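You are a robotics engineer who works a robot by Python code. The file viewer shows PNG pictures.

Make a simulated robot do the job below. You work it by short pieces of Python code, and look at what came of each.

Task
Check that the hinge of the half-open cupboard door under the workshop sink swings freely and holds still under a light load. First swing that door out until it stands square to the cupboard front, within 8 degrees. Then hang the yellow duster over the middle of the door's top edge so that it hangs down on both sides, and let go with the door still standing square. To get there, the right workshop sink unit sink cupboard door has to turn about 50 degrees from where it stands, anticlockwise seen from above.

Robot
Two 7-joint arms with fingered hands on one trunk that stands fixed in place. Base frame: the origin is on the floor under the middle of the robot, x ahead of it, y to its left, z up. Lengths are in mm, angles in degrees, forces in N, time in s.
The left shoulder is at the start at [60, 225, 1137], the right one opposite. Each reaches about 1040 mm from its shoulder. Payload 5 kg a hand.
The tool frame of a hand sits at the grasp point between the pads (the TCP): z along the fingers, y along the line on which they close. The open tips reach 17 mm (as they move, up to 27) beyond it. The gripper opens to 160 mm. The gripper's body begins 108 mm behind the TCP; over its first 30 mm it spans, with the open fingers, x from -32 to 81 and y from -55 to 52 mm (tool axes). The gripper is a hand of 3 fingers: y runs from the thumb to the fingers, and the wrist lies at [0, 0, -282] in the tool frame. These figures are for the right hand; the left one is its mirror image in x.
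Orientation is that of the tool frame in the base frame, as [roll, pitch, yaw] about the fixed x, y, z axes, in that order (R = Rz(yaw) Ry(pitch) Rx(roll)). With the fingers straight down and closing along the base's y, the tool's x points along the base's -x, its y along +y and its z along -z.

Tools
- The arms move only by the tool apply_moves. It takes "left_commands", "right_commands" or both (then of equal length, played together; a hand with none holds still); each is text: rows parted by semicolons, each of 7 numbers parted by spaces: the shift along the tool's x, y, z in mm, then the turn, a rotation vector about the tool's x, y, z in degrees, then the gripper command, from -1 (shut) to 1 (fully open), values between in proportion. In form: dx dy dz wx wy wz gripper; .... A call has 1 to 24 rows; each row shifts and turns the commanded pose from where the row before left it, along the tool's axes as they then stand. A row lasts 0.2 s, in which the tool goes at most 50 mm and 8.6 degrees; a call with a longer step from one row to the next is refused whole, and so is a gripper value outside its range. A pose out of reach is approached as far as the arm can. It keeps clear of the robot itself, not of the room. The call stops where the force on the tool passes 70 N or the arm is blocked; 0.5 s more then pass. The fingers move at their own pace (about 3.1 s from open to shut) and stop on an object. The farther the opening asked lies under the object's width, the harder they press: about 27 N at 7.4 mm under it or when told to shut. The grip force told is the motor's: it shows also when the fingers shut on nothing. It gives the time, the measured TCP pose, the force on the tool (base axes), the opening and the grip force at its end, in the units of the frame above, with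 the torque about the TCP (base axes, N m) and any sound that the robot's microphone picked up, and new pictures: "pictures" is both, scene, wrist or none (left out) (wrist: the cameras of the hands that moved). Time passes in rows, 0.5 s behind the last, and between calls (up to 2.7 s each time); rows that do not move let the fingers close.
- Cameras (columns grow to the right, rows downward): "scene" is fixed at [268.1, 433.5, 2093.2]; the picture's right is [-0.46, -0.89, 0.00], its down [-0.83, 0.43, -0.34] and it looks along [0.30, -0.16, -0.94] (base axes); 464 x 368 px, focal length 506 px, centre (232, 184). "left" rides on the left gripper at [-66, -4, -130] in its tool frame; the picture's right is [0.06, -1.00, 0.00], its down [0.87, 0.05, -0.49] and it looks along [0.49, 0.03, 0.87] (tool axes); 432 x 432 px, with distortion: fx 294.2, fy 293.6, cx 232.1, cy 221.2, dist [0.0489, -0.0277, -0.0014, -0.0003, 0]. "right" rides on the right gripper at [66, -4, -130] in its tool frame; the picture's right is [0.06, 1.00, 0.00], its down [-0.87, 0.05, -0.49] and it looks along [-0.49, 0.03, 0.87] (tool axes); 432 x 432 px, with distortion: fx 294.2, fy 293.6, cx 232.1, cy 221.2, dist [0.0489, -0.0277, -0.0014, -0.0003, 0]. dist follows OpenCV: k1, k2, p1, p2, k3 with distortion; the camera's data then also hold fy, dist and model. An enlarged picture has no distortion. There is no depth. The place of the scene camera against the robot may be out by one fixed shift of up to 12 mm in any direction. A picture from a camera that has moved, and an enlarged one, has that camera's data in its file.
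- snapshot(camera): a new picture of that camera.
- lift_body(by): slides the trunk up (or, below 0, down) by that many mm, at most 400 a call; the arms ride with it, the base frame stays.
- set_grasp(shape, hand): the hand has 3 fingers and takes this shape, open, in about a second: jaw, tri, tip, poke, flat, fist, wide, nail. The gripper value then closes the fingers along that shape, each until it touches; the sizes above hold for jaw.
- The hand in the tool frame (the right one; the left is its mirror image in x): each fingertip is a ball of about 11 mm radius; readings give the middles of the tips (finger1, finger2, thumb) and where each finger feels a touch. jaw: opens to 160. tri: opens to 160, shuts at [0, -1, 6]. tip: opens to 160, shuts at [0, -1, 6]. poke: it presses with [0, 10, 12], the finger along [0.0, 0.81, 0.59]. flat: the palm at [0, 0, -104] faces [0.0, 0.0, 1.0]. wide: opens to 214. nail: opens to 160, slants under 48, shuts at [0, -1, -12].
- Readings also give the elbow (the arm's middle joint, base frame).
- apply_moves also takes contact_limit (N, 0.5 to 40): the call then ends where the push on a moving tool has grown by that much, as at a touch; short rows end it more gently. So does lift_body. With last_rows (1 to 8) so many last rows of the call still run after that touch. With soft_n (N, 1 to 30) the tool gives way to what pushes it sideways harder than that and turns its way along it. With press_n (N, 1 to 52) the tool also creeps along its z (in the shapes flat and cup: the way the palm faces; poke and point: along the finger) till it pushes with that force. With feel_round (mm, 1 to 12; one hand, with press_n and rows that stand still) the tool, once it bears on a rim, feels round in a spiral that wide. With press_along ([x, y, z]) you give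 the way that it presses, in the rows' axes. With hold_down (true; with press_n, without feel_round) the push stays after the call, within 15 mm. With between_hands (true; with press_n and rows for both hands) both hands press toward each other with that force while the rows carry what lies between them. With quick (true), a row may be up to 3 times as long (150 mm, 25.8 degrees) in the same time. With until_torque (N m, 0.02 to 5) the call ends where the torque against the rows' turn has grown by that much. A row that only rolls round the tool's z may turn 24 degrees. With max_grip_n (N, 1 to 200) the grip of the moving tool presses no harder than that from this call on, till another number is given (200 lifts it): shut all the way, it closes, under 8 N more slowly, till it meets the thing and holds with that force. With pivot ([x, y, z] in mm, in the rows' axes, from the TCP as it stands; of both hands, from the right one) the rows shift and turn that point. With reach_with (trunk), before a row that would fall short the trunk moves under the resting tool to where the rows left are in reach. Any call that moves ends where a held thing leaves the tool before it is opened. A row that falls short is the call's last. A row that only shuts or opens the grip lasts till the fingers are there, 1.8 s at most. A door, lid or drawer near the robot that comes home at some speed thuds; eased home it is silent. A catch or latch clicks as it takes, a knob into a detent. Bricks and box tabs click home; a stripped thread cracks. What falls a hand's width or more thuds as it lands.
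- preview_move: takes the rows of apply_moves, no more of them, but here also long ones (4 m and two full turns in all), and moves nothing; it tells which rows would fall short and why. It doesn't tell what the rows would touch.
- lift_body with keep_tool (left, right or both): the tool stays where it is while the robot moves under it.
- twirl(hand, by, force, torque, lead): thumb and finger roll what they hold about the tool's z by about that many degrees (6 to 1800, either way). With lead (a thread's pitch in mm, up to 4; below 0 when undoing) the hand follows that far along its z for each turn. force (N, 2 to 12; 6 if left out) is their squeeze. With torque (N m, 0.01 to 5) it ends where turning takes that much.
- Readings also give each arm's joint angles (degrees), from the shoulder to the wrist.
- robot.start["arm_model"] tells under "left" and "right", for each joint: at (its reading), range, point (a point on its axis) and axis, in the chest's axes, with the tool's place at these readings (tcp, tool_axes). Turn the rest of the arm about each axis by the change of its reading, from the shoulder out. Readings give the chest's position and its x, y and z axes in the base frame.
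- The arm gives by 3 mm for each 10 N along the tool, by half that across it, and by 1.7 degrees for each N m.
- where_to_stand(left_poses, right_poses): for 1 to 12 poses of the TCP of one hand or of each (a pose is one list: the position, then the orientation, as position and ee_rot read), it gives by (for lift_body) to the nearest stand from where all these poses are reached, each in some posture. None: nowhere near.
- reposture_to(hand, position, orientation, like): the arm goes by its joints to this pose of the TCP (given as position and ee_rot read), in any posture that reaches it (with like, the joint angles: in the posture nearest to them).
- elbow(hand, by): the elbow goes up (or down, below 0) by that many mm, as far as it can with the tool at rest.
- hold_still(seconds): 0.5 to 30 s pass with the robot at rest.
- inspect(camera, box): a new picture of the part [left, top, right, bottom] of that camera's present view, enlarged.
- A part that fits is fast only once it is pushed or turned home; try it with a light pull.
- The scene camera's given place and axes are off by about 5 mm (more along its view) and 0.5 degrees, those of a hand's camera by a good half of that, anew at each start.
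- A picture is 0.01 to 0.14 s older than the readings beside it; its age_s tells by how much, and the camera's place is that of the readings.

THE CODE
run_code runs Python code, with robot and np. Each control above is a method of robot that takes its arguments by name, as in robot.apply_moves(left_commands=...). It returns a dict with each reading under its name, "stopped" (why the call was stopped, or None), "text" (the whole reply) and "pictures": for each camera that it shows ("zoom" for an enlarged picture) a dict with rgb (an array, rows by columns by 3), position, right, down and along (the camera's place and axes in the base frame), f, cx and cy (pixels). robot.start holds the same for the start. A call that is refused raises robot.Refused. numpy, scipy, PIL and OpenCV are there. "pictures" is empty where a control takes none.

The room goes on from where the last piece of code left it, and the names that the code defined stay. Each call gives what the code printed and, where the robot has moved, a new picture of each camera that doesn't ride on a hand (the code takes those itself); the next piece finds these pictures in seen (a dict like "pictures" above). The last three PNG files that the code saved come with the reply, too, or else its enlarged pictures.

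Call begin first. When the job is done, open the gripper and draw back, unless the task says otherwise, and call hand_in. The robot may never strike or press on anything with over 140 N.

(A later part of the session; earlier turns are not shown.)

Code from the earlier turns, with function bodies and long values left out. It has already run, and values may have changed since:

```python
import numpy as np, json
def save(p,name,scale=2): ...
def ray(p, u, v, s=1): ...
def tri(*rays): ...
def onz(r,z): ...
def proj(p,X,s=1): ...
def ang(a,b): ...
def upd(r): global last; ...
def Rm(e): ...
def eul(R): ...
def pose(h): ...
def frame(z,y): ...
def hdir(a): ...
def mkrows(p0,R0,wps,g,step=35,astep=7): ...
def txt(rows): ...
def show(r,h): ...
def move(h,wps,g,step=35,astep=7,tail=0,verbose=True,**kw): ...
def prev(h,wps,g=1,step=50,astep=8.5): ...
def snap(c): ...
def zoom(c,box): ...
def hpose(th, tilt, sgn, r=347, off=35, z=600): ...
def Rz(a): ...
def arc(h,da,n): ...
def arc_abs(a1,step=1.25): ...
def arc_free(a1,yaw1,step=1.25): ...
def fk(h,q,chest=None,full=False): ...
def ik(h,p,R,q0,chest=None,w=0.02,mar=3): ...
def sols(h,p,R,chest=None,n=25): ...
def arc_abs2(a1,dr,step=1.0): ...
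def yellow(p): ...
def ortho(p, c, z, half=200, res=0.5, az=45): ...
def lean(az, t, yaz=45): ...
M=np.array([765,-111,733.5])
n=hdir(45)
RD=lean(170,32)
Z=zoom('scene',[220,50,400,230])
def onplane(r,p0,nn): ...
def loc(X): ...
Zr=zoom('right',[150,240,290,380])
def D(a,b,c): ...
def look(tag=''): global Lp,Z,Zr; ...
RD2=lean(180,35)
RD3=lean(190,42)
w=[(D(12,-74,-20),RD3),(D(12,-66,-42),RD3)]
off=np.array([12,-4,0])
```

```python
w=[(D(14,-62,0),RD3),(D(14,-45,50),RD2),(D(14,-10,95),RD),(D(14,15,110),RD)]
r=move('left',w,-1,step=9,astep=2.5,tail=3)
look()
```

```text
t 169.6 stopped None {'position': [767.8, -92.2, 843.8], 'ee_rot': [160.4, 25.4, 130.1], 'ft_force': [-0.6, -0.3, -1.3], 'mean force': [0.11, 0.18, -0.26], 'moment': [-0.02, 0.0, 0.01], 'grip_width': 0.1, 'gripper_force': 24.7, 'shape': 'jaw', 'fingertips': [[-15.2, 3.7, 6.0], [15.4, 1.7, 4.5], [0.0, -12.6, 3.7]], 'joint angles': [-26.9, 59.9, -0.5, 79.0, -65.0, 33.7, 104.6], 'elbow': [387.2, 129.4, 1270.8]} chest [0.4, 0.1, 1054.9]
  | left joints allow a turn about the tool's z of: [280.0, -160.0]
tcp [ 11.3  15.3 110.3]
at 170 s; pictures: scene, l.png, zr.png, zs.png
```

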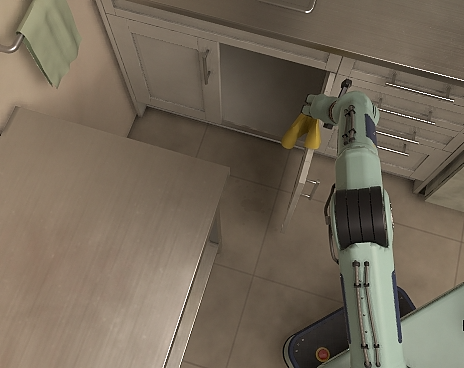

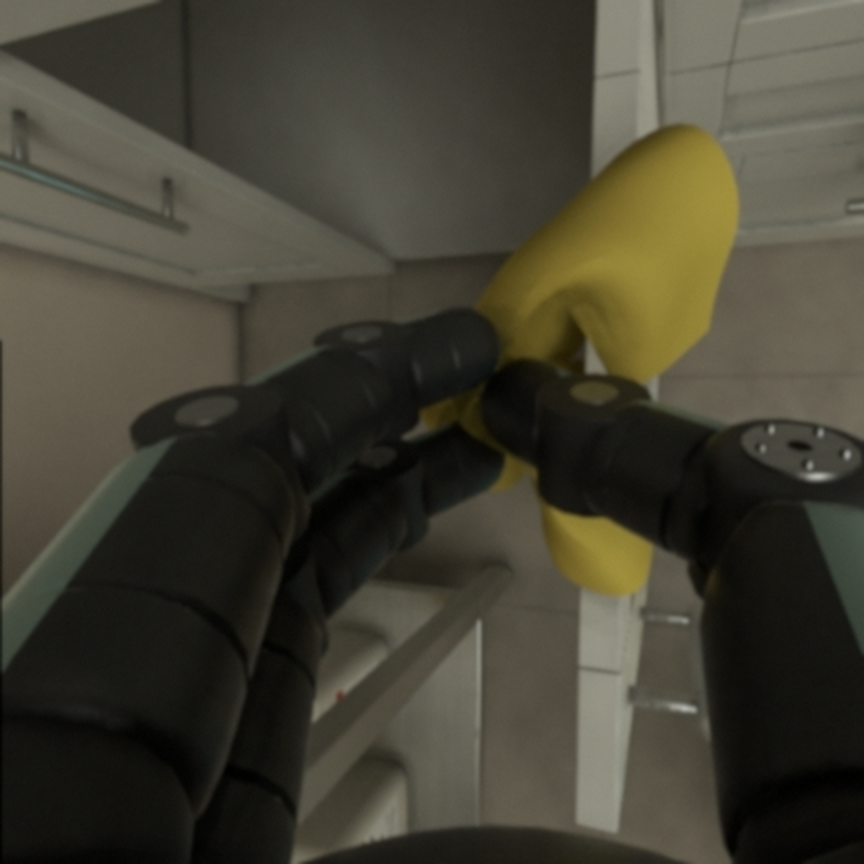

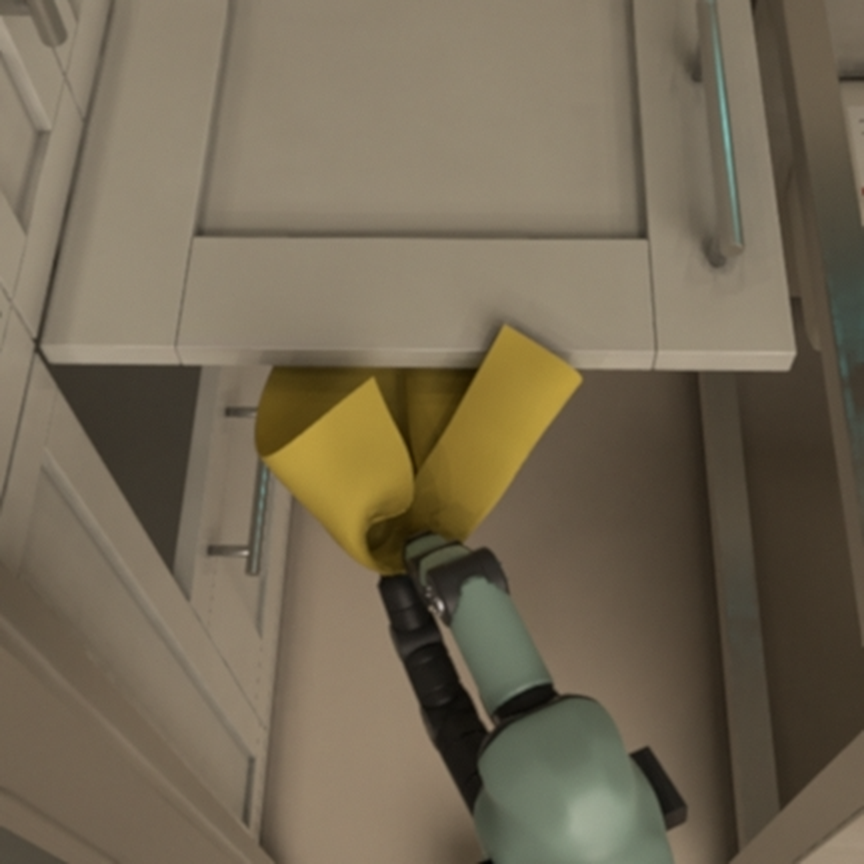

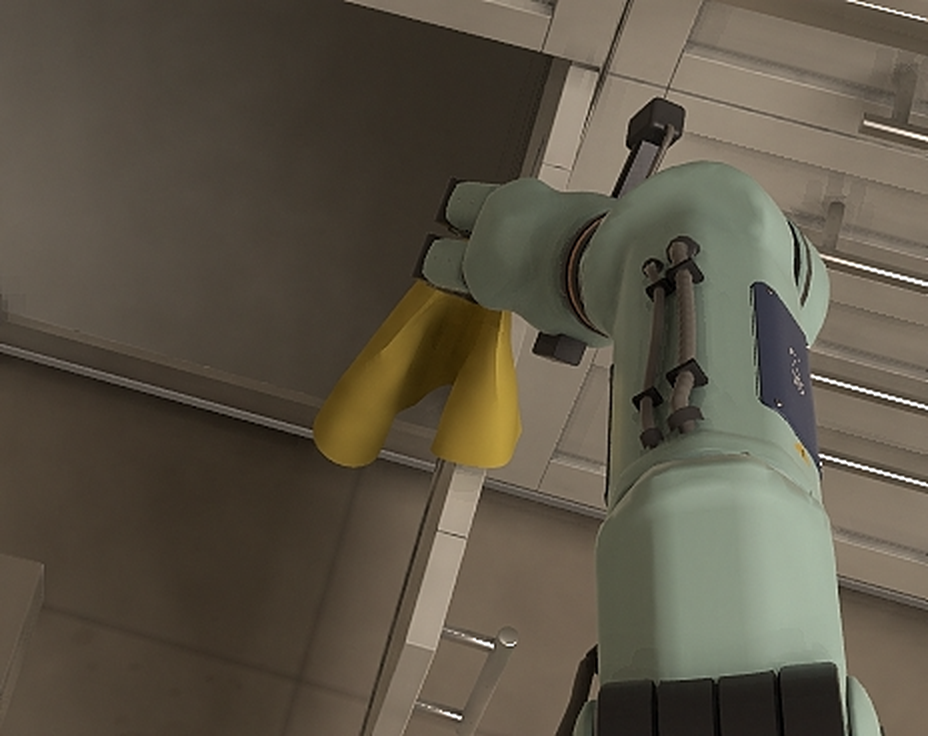

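```python
w=[(D(14,-10,100),RD),(D(14,-12,58),RD),(D(14,-28,36),RD2)]
r=move('left',w,-1,step=5,astep=2,tail=3,contact_limit=3)
look()
```

```text
t 174.6 stopped None {'position': [735.5, -122.0, 769.5], 'ee_rot': [154.0, 23.9, 129.7], 'ft_force': [0.0, 0.2, 0.0], 'mean force': [0.15, -0.35, 0.21], 'moment': [0.01, 0.0, -0.01], 'grip_width': 0.1, 'gripper_force': 24.6, 'shape': 'jaw', 'fingertips': [[-15.2, 3.7, 6.0], [15.7, 2.7, 5.1], [0.0, -12.6, 3.7]], 'joint angles': [-39.0, 68.7, -13.0, 81.8, -73.8, 28.2, 128.6], 'elbow': [366.0, 40.0, 1241.8]} chest [0.0, -0.0, 1055.6]
  | left joints allow a turn about the tool's z of: [300.0, -150.0]
tcp [ 13.1 -28.6  36. ]
at 175 s; pictures: scene, l.png, zr.png, zs.png
```

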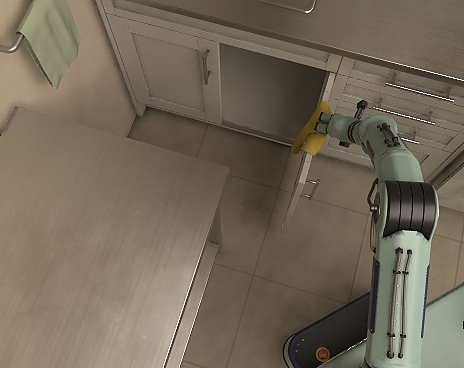

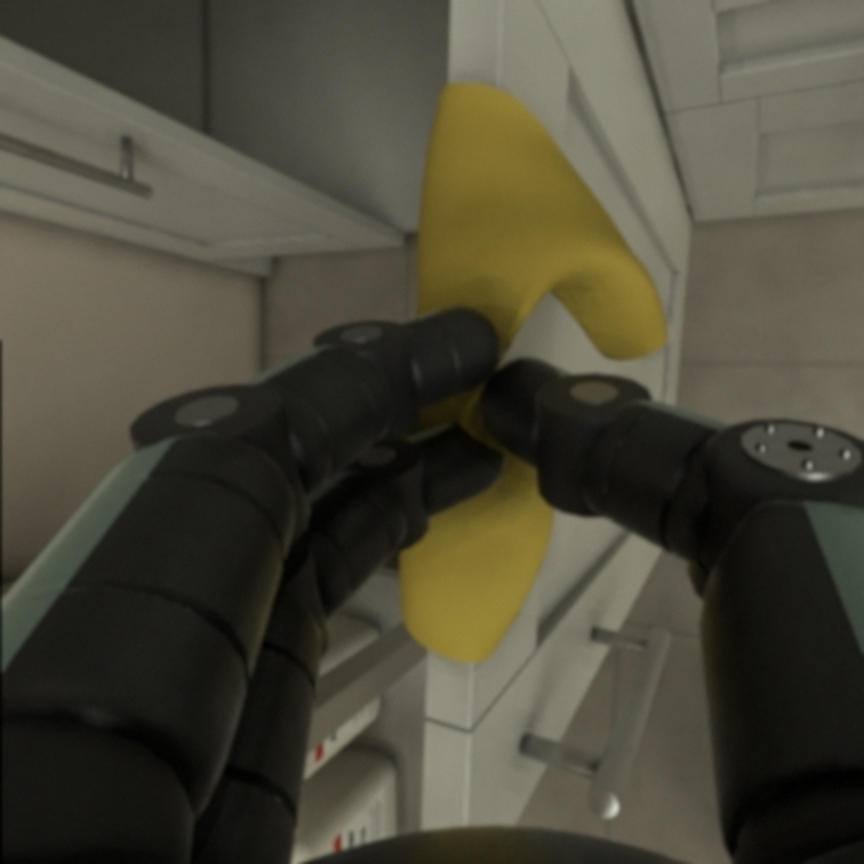

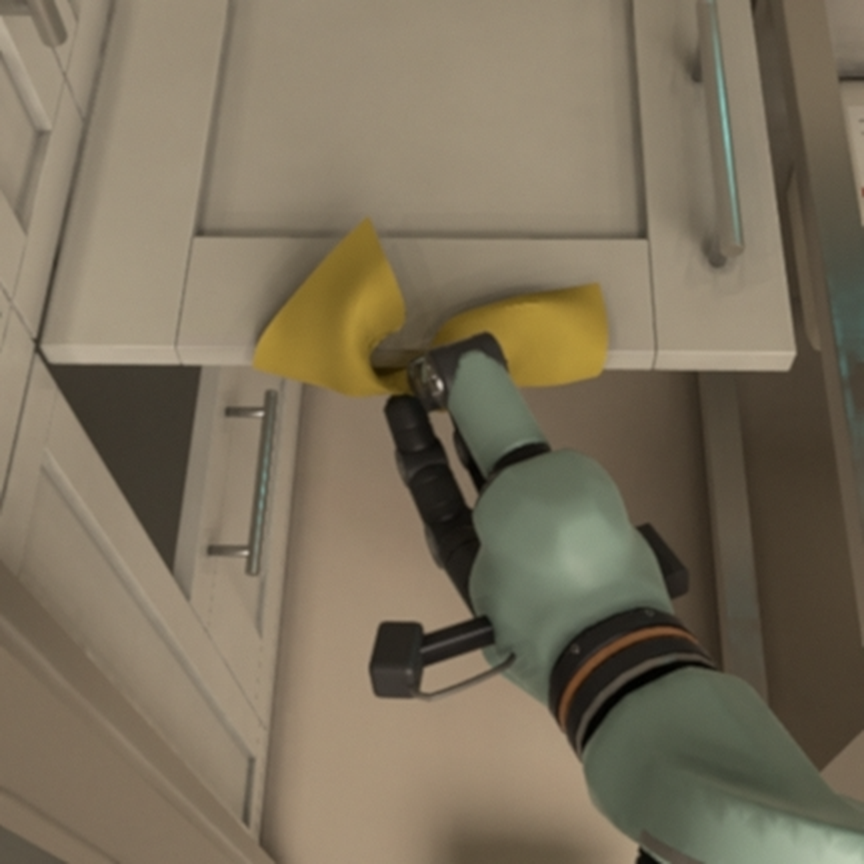

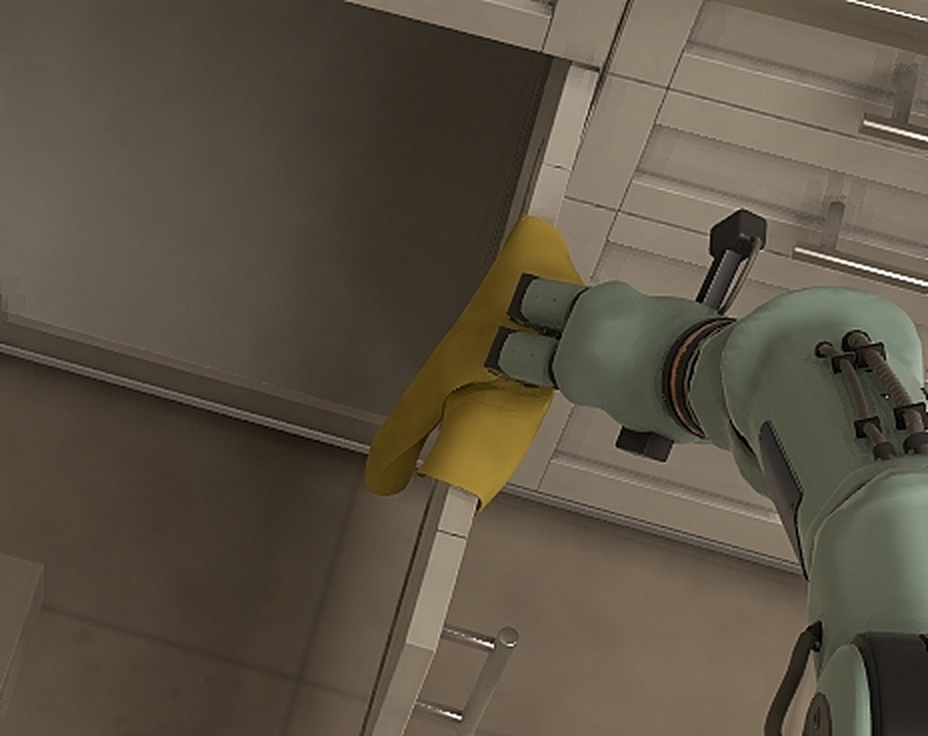

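```python
w=[(D(12,-55,22),lean(185,38)),(D(10,-67,-3),RD3),(D(8,-63,-28),RD3)]
r=move('left',w,-1,step=5,astep=2,tail=3,contact_limit=3)
look()
```

```text
t 179.2 stopped None {'position': [715.3, -149.9, 704.7], 'ee_rot': [143.9, 22.7, 127.1], 'ft_force': [0.7, 0.3, -0.4], 'mean force': [0.16, -0.08, -0.01], 'moment': [-0.01, 0.03, 0.04], 'grip_width': 0.1, 'gripper_force': 25.0, 'shape': 'jaw', 'fingertips': [[-15.2, 3.7, 6.0], [15.7, 2.7, 5.1], [0.0, -12.6, 3.7]], 'joint angles': [-49.5, 81.5, -22.0, 78.3, -81.2, 30.6, 146.4], 'elbow': [332.7, -44.6, 1181.8]} chest [-1.1, -0.0, 1053.2]
  | left joints allow a turn about the tool's z of: [310.0, -30.0]
tcp [  7.6 -62.6 -28.8]
at 182 s; pictures: scene, l.png, zr.png, zs.png
```

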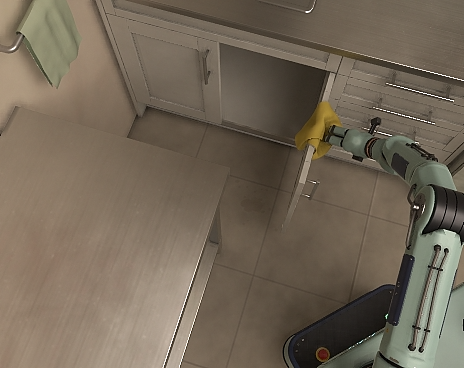

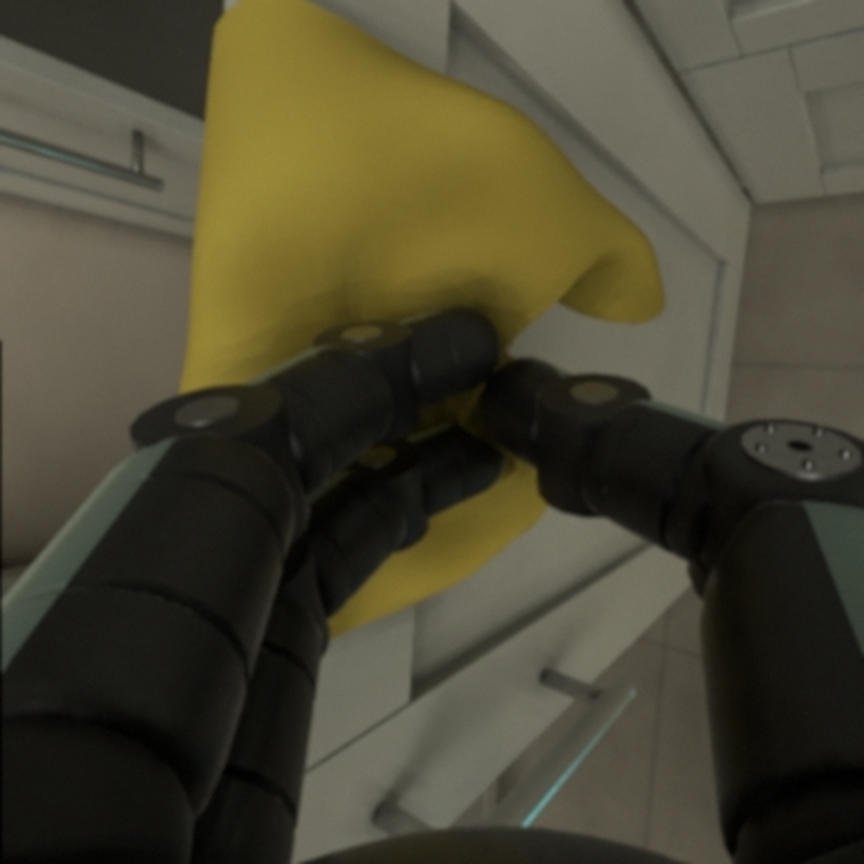

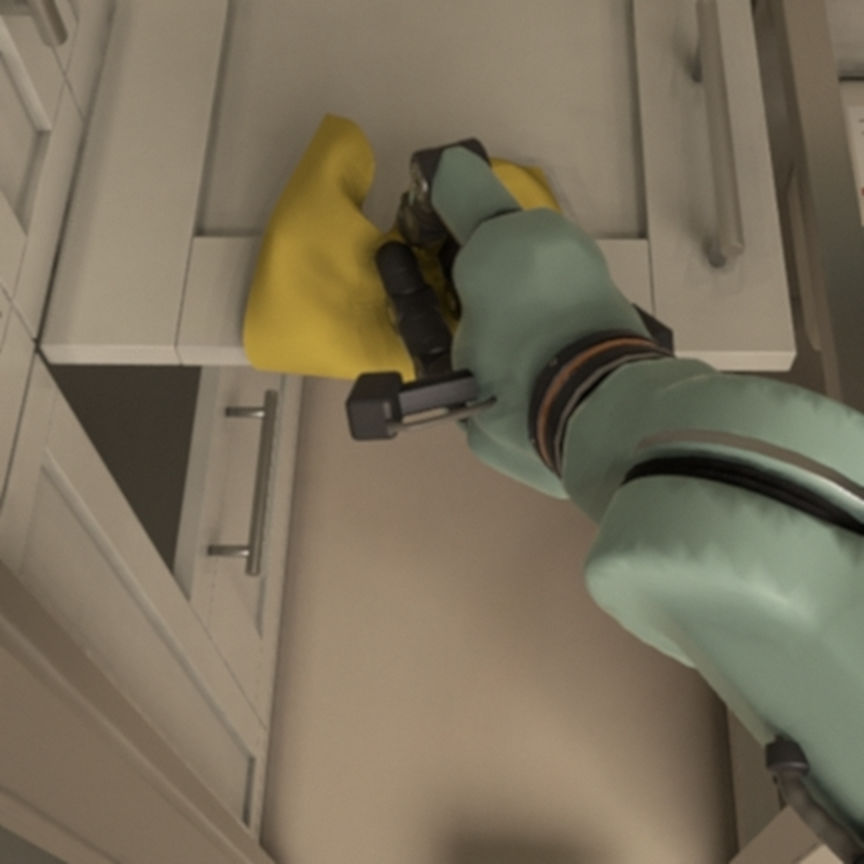

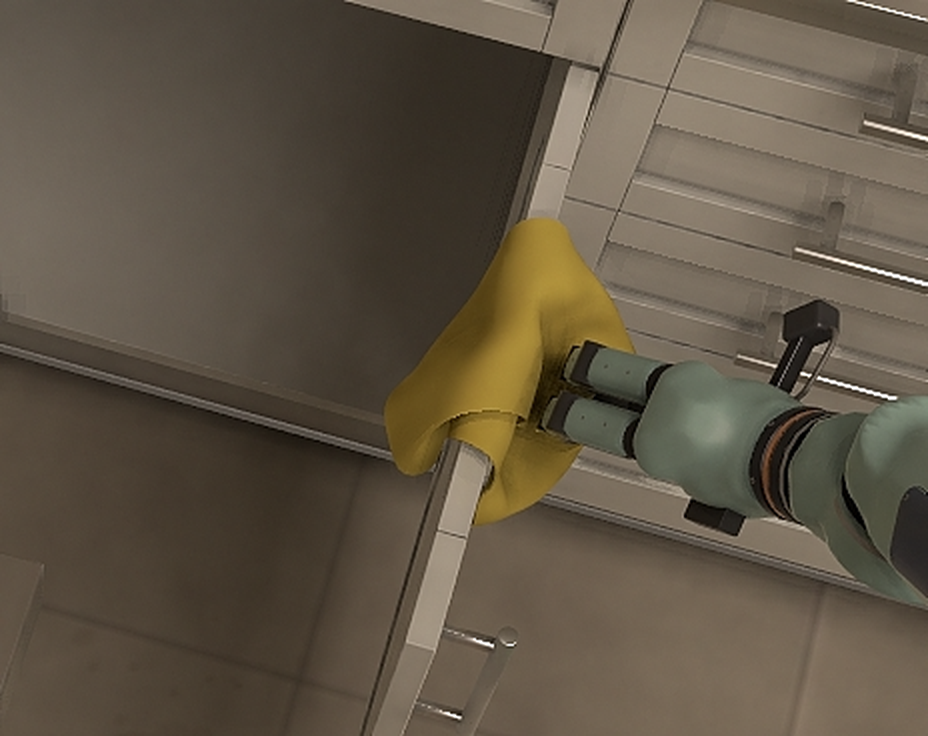

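```python
G=36/80-1
r=upd(robot.apply_moves(left_commands=txt([[0,0,0,0,0,0,G]]*2+[[0,-1.5,-1,0,0,0,G]]*4+[[0,0,0,0,0,0,G]]*4)));show(r,'left')
look()
```

```text
t 185.1 stopped None {'position': [709.5, -154.7, 703.8], 'ee_rot': [143.9, 22.7, 127.1], 'ft_force': [0.5, -1.1, 0.6], 'mean force': [0.17, 0.43, 0.18], 'moment': [0.01, 0.01, 0.01], 'grip_width': 36.6, 'gripper_force': 0.1, 'shape': 'jaw', 'fingertips': [[-15.0, 28.8, 7.7], [15.0, 29.6, 5.8], [0.2, -29.7, 4.8]], 'joint angles': [-50.1, 81.6, -21.9, 78.5, -81.0, 30.9, 146.8], 'elbow': [332.3, -48.3, 1180.7]} chest [-1.1, -0.0, 1053.2]
  | left joints allow a turn about the tool's z of: [320.0, -130.0]
tcp [  8.3 -70.1 -29.7]
at 185 s; pictures: scene, l.png, zr.png, zs.png
```

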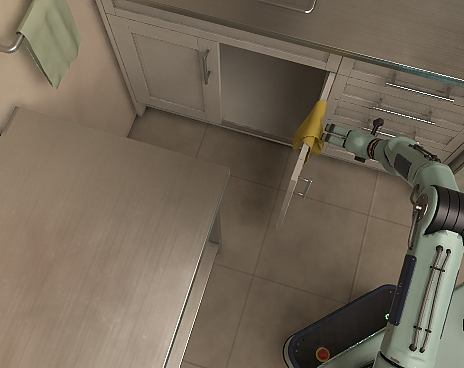

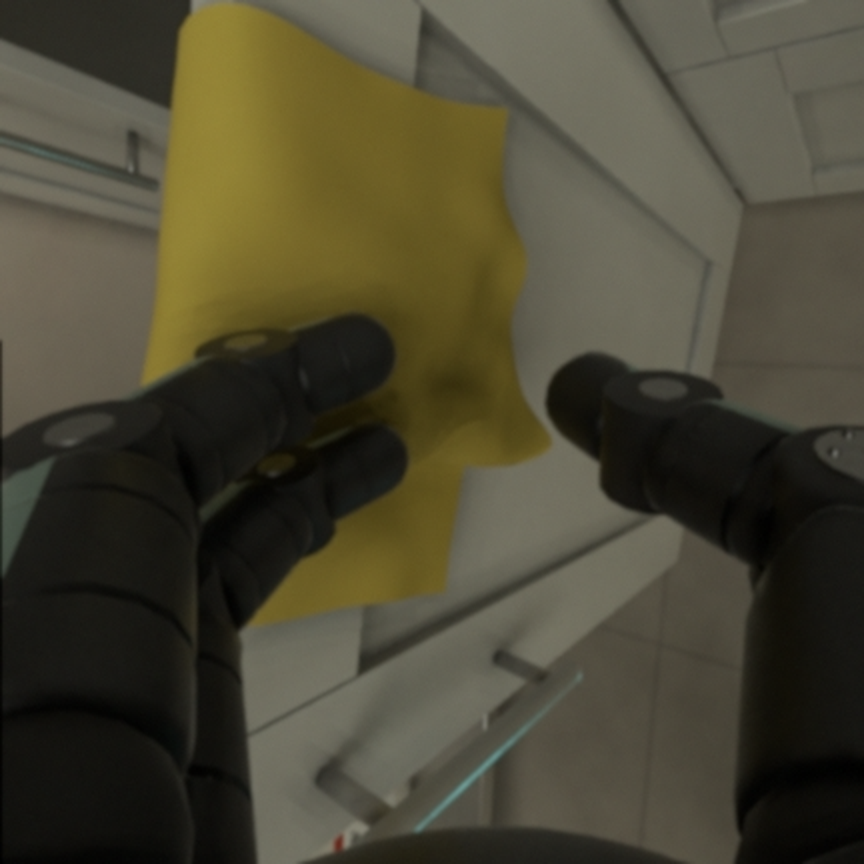

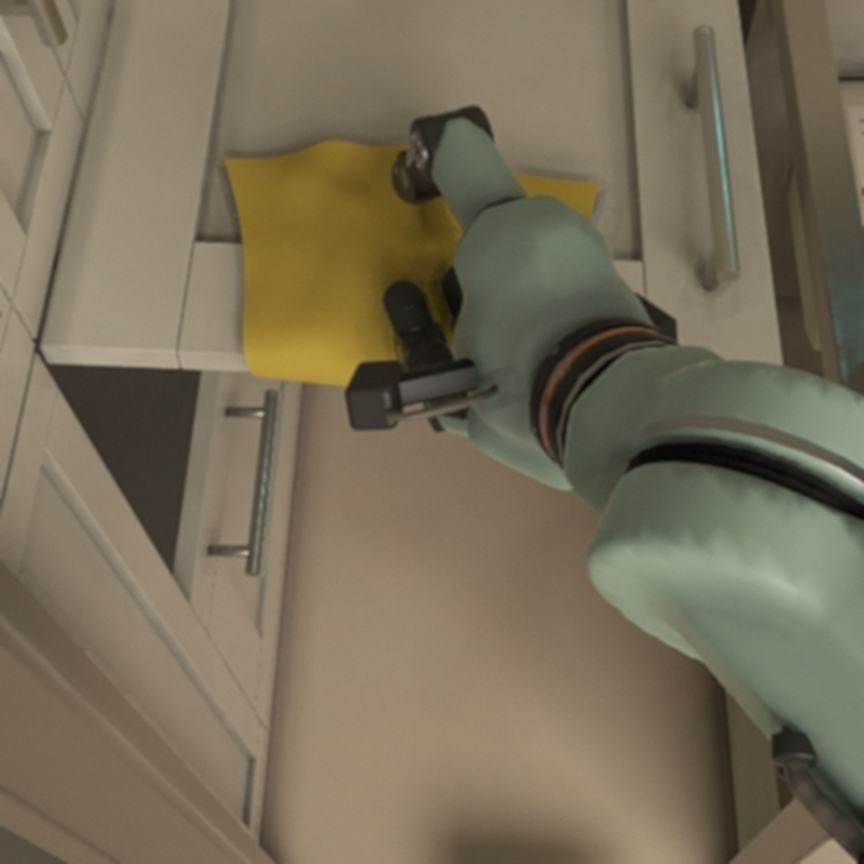

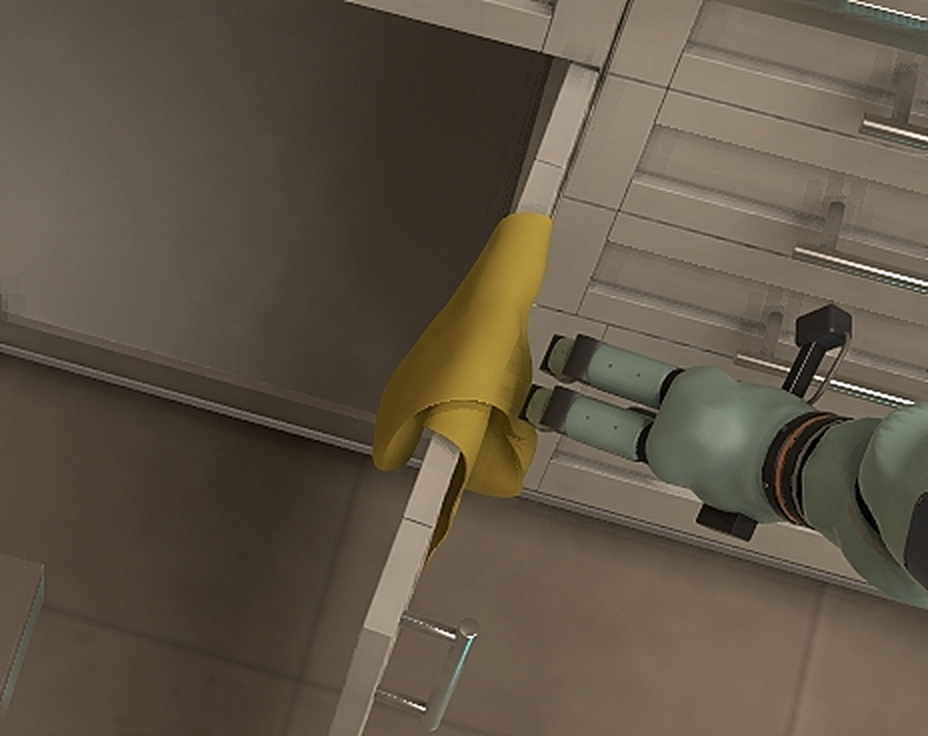

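```python
w=[(D(12,-110,-15),RD3),(D(50,-120,80),RD3),(D(90,-70,190),RD)]
prev('left',w,G,step=20)
r=move('left',w,G,step=12,astep=2.5,tail=3)
look()
```

```text
16 every row is in reach
left fingertips at the last pose, as now bent (base frame): [[681.0, -87.0, 934.0], [663.0, -66.0, 922.0], [635.0, -119.0, 911.0]]
t 190.9 stopped None {'position': [651.3, -96.8, 924.0], 'ee_rot': [159.7, 25.8, 131.0], 'ft_force': [0.0, -0.2, 0.0], 'mean force': [-0.06, 0.12, -0.27], 'moment': [0.02, 0.01, -0.02], 'grip_width': 36.6, 'gripper_force': 0.0, 'shape': 'jaw', 'fingertips': [[-15.0, 28.8, 7.7], [15.0, 29.6, 5.8], [0.2, -29.7, 4.8]], 'joint angles': [-41.3, 44.0, -7.7, 100.4, -65.6, 33.0, 117.4], 'elbow': [292.4, 130.0, 1367.4]} chest [-1.2, 0.1, 1053.7]
  | left joints allow a turn about the tool's z of: [290.0, -170.0]
tcp [ 90.4 -70.4 190.5]
at 191 s; pictures: scene, l.png, zr.png, zs.png
```

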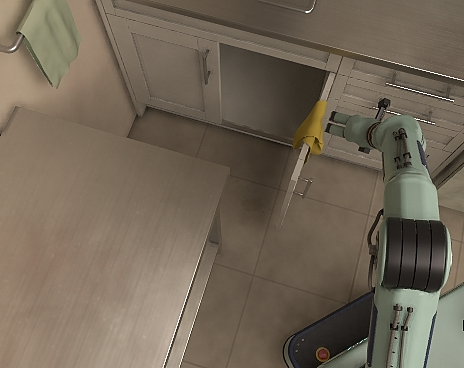

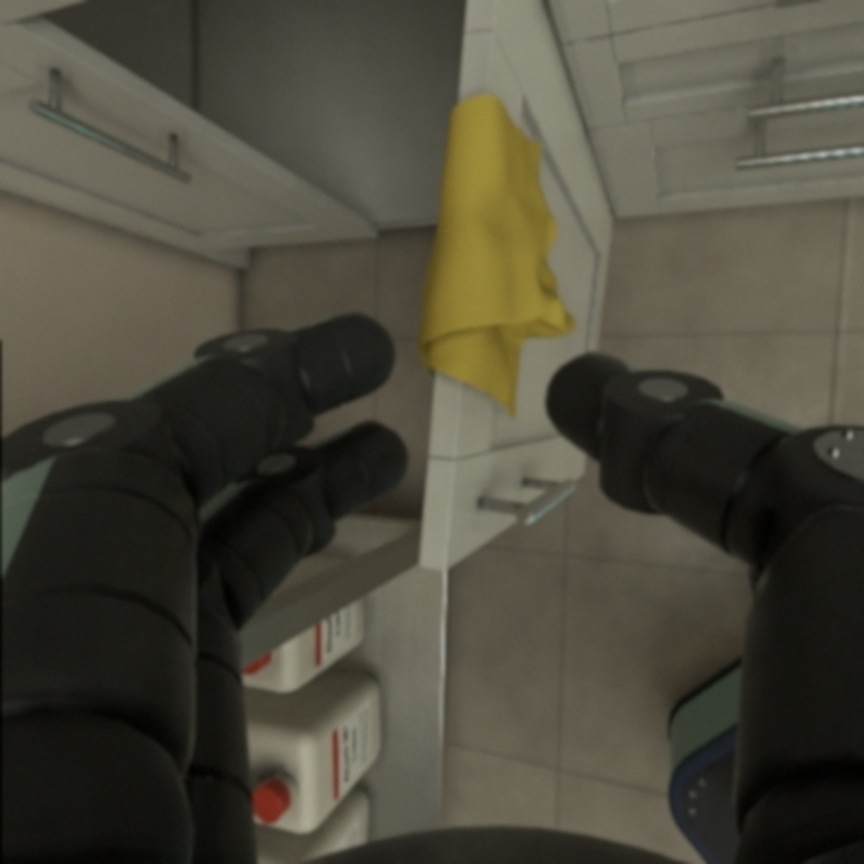

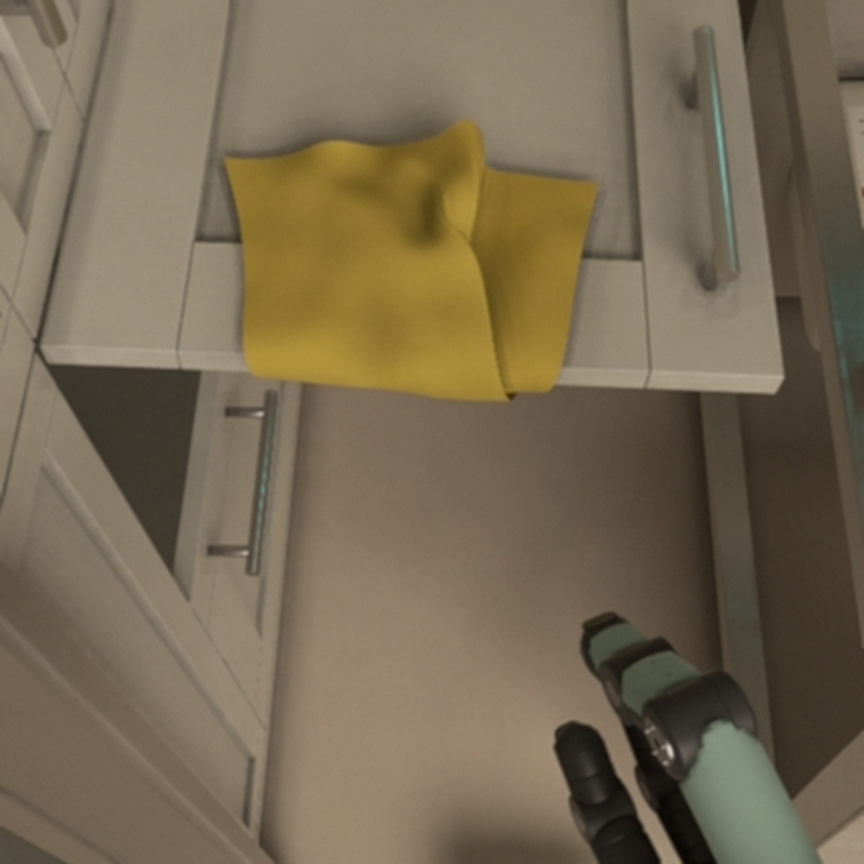

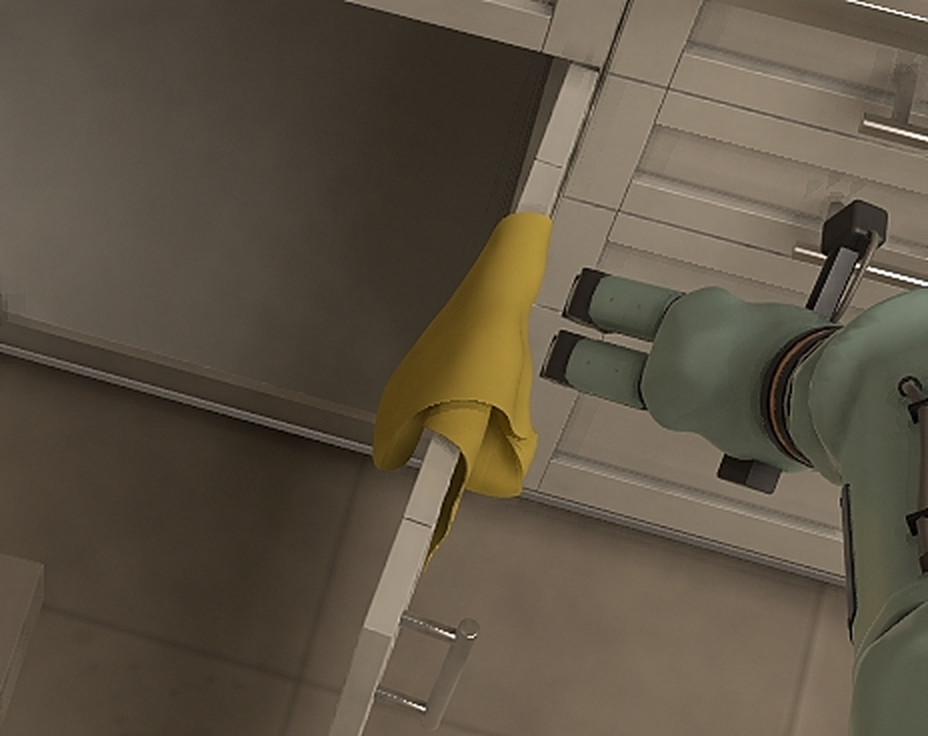

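```python
a=onz(ray(Z,598,70,2),734);b=onz(ray(Z,391,637,2),734);c=onz(ray(Z,570,64,2),734);d=onz(ray(Z,362,628,2),734)
print('door scene',ang(a,b),ang(c,d),'front',ang(onz(ray(Z,545,53,2),734),onz(ray(Z,345,1,2),734)))
a=onz(ray(Zr,43,345,2),733.5);b=onz(ray(Zr,784,376,2),733.5);print('door right cam',ang(a,b),loc(a),loc(b))
for uv in [(226,157),(598,183),(245,355),(560,372)]: print(loc(onplane(ray(Zr,*uv,2),a,hdir(ang(a,b)+90))))
Rv=lean(100,30,yaz=45)
w=[(D(90,60,230),lean(150,30)),(D(70,190,200),Rv)]
prev('left',w,G,step=25,astep=4)
r=move('left',w,G,step=25,astep=4,tail=3)
Lp=snap('left');save(Lp,'l.png')
```

```text
door scene 131.41409907209223 131.4469943865179 front 45.4364491204379
door right cam 131.21714408283077 [-188.3  -13.9    0. ] [188.2  11.    0. ]
[-110.1   -8.7 -125.6]
[  97.1    5.  -118.9]
[-86.3  -7.1   0.9]
[73.5  3.4  3.1]
13 left hand would fall short: row 13 (row 13: the arm is stretched; short by 13.0 mm and 2.0 degrees; no clear posture reaches the last pose from here; it does with the tool turned by [0.0, -13.0, 7.0] degrees about the base axes; with reach_with the robot looks for a place from which the rows are in reach)
left fingertips at the last pose, as now bent (base frame): [[882.0, 77.0, 925.0], [861.0, 96.0, 914.0], [829.0, 50.0, 938.0]]
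t 194.2 stopped None {'position': [840.8, 62.8, 935.6], 'ee_rot': [-163.9, 24.6, 138.3], 'ft_force': [0.0, 0.6, -0.2], 'moment': [-0.01, 0.01, 0.0], 'grip_width': 36.5, 'gripper_force': 0.0, 'shape': 'jaw', 'fingertips': [[-15.0, 28.8, 7.7], [15.0, 29.6, 5.8], [0.2, -29.7, 4.8]], 'joint angles': [-2.9, 75.2, 20.5, 14.7, -43.3, 100.3, 20.3], 'elbow': [456.8, 214.7, 1132.1]} chest [-1.0, -0.0, 1053.3]
  | left hand out of reach, approached as far as the arm can: row 13 (row 13: the arm is stretched; short by 13.0 mm and 2.0 degrees)
  | left joints allow a turn about the tool's z of: [190.0, -150.0]
at 194 s; pictures: scene, l.png
```

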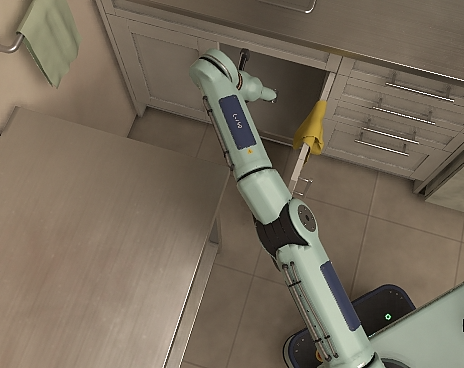

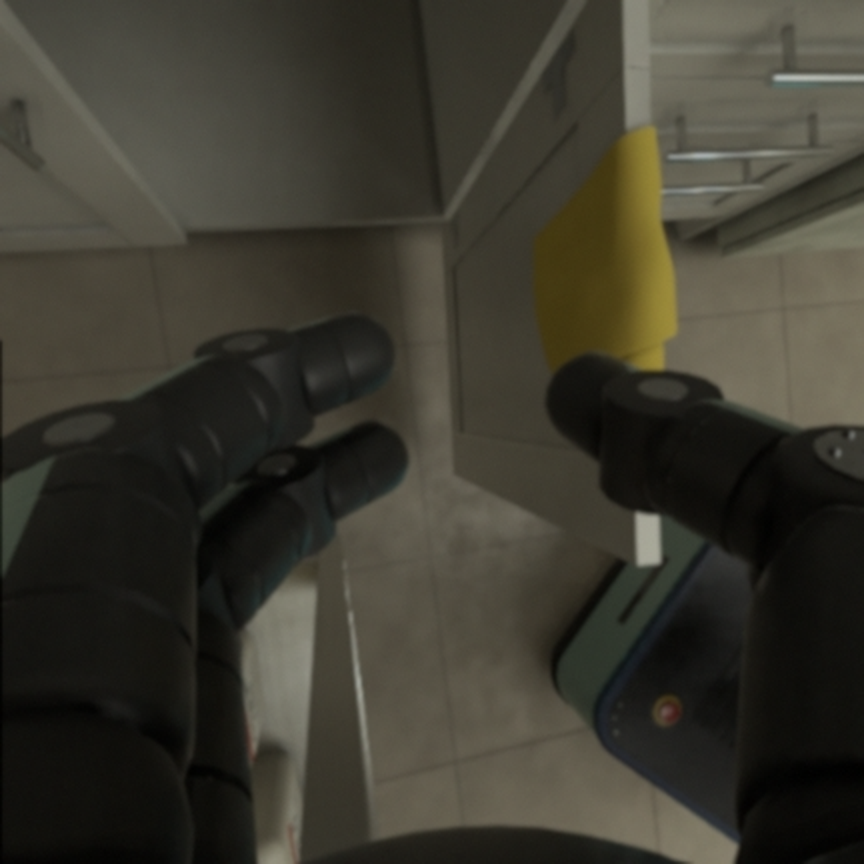

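```python
nn=hdir(41.3);p0=a+22*nn
for uv in [(535,240),(548,360),(625,135)]: print('inner',loc(onplane(ray(Lp,*uv,2),p0,nn)), loc(onplane(ray(Lp,*uv,2),p0+15*nn,nn)))
w=[([740,130,1060],lean(150,20)),([480,380,1180],frame([0,0,-1],hdir(70)))]
prev('left',w,1,step=35)
r=move('left',w[:1],G,step=25,astep=4,verbose=False)
r=move('left',w[1:],1,step=30,astep=4,tail=6)
r=upd(robot.hold_still(seconds=10));print(r['time'])
Zr2=zoom('right',[130,140,330,340]);save(Zr2,'zr.png',2)
Z2=zoom('scene',[240,60,380,200]);save(Z2,'zs.png',2)
S3=snap('scene');save(S3,'s.png',3)
print(yellow(Zr).sum(),yellow(Zr2).sum(),(yellow(Zr)^yellow(Zr2)).sum())
```

```text
inner [ -60.    16.5 -145.6] [ -49.8   32.2 -105.4]
inner [  43.8   23.2 -126.6] [ 45.4  38.3 -88. ]
inner [-76.7  15.4  12.7] [-65.1  31.2  40. ]
16 every row is in reach
left fingertips at the last pose, as now bent (base frame): [[503.0, 403.0, 1174.0], [475.0, 413.0, 1175.0], [469.0, 353.0, 1176.0]]
t 200.2 stopped None {'position': [477.6, 378.9, 1179.6], 'ee_rot': [-179.9, 0.1, 160.1], 'ft_force': [0.1, -0.6, 0.0], 'mean force': [-0.17, 0.26, 0.32], 'moment': [-0.01, 0.01, -0.05], 'grip_width': 159.9, 'gripper_force': 0.0, 'shape': 'jaw', 'fingertips': [[-15.1, 90.8, 7.6], [15.8, 90.3, 6.5], [-0.4, -92.3, 4.4]], 'joint angles': [6.6, 3.6, 6.1, 86.8, -55.2, 108.7, 35.0], 'elbow': [125.1, 365.5, 1428.8]} chest [0.8, -1.0, 1054.5]
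  | left joints allow a turn about the tool's z of: [200.0, -130.0]
210.2
19891 19897 62
at 210 s; pictures: scene, zr.png, zs.png, s.png
```

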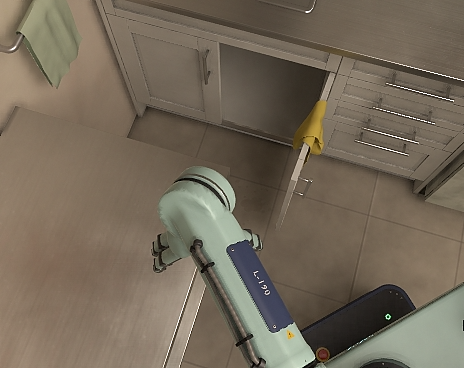

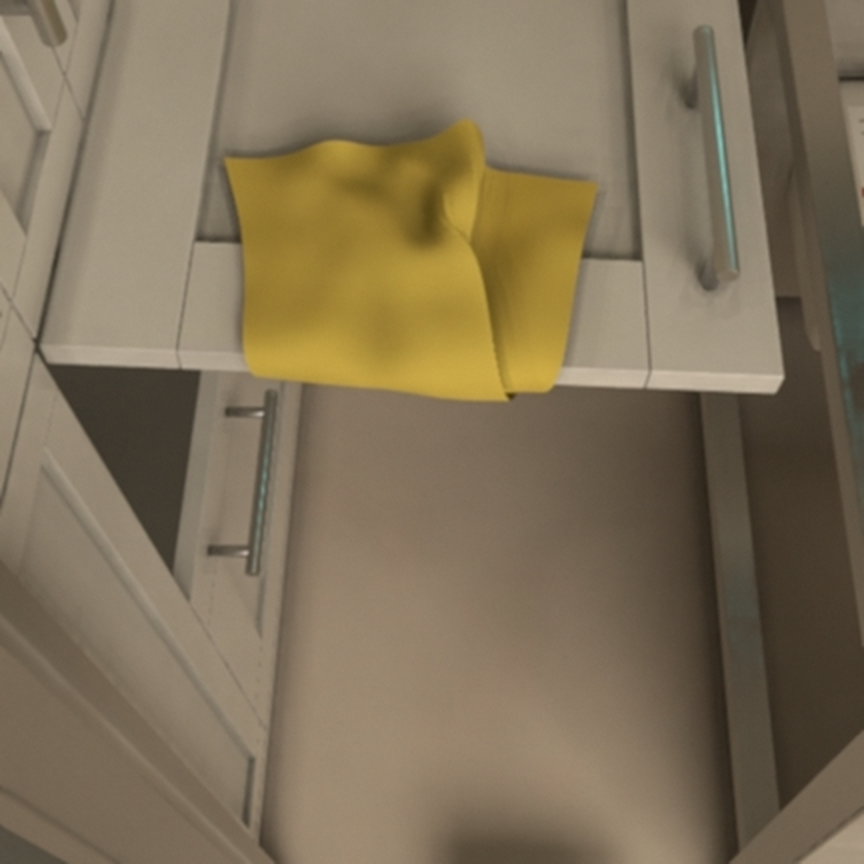

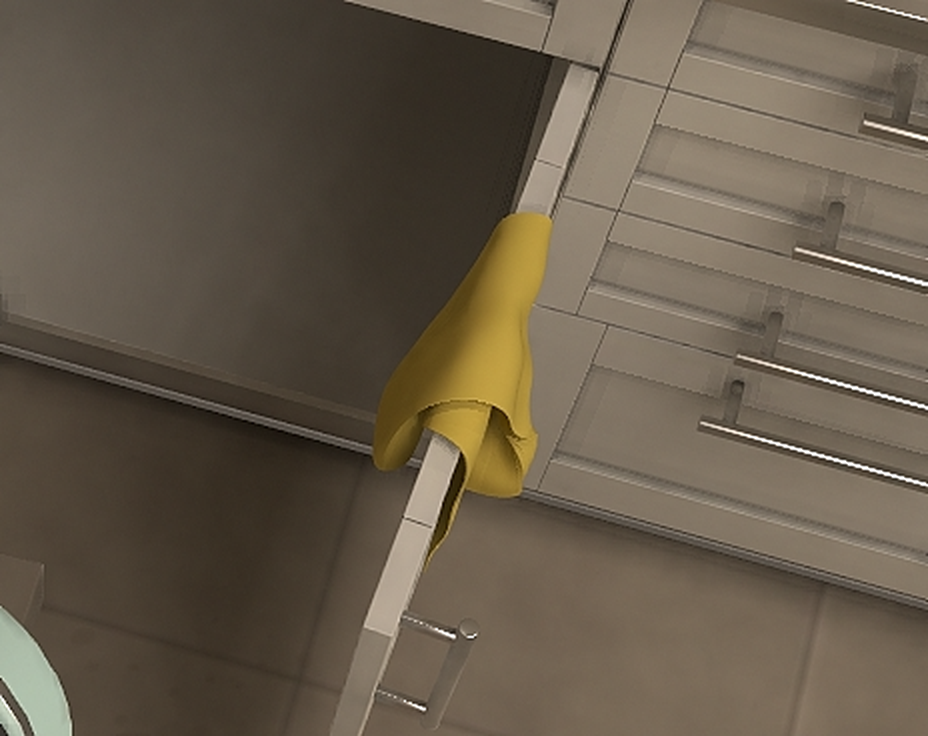

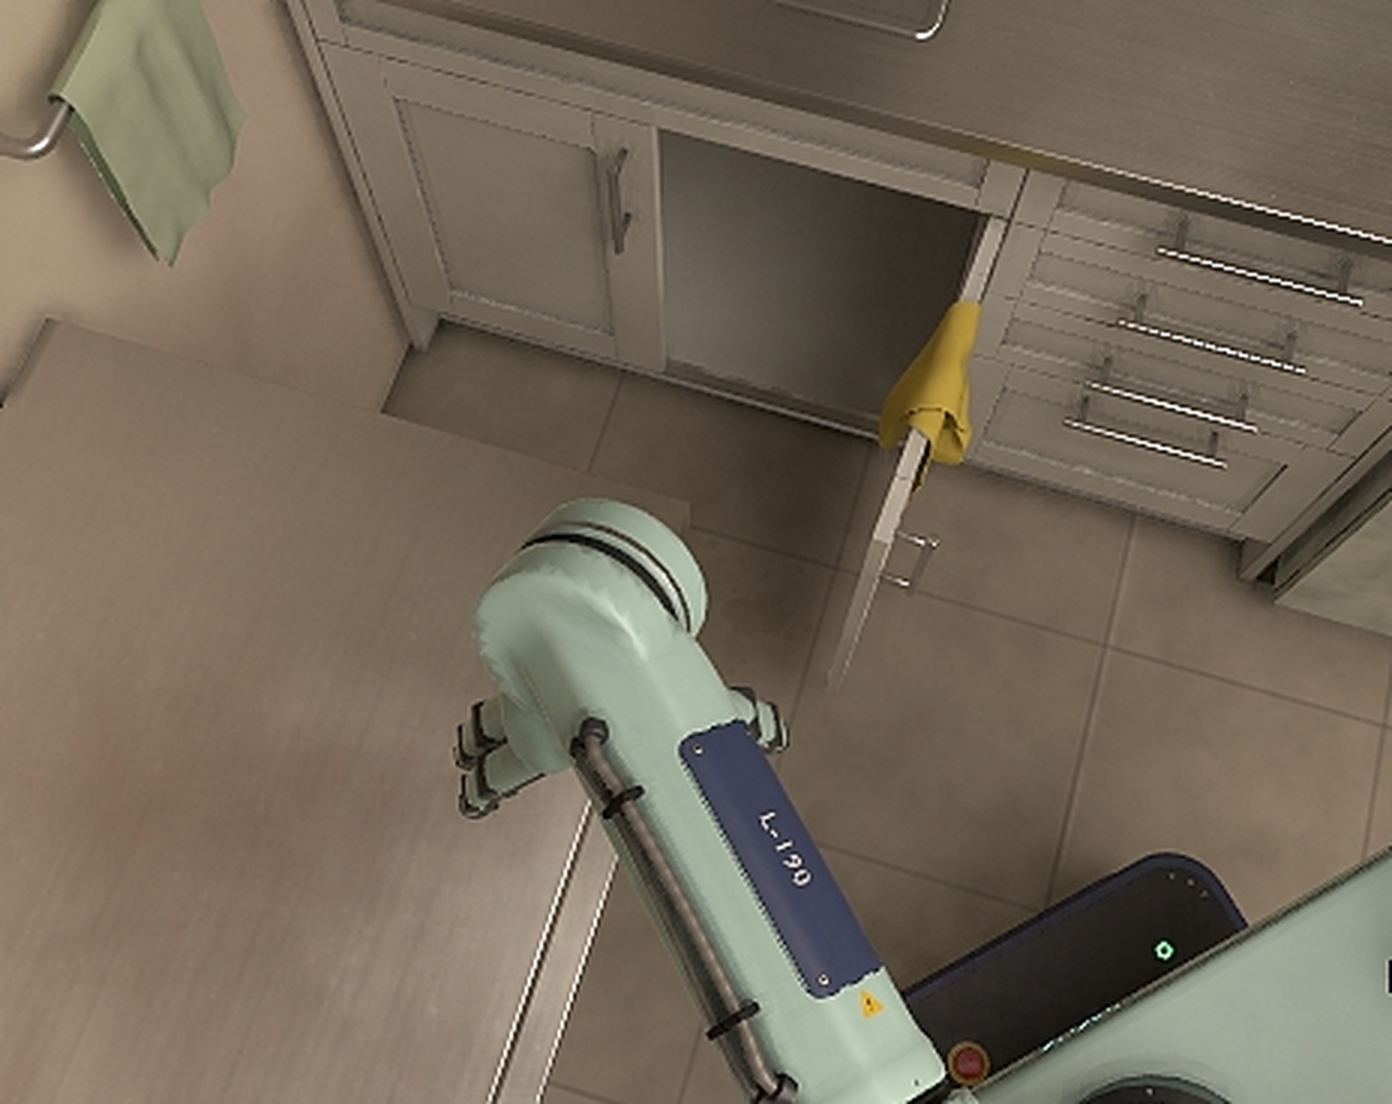

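Request:
hand_in()

```text
Handed in.
```

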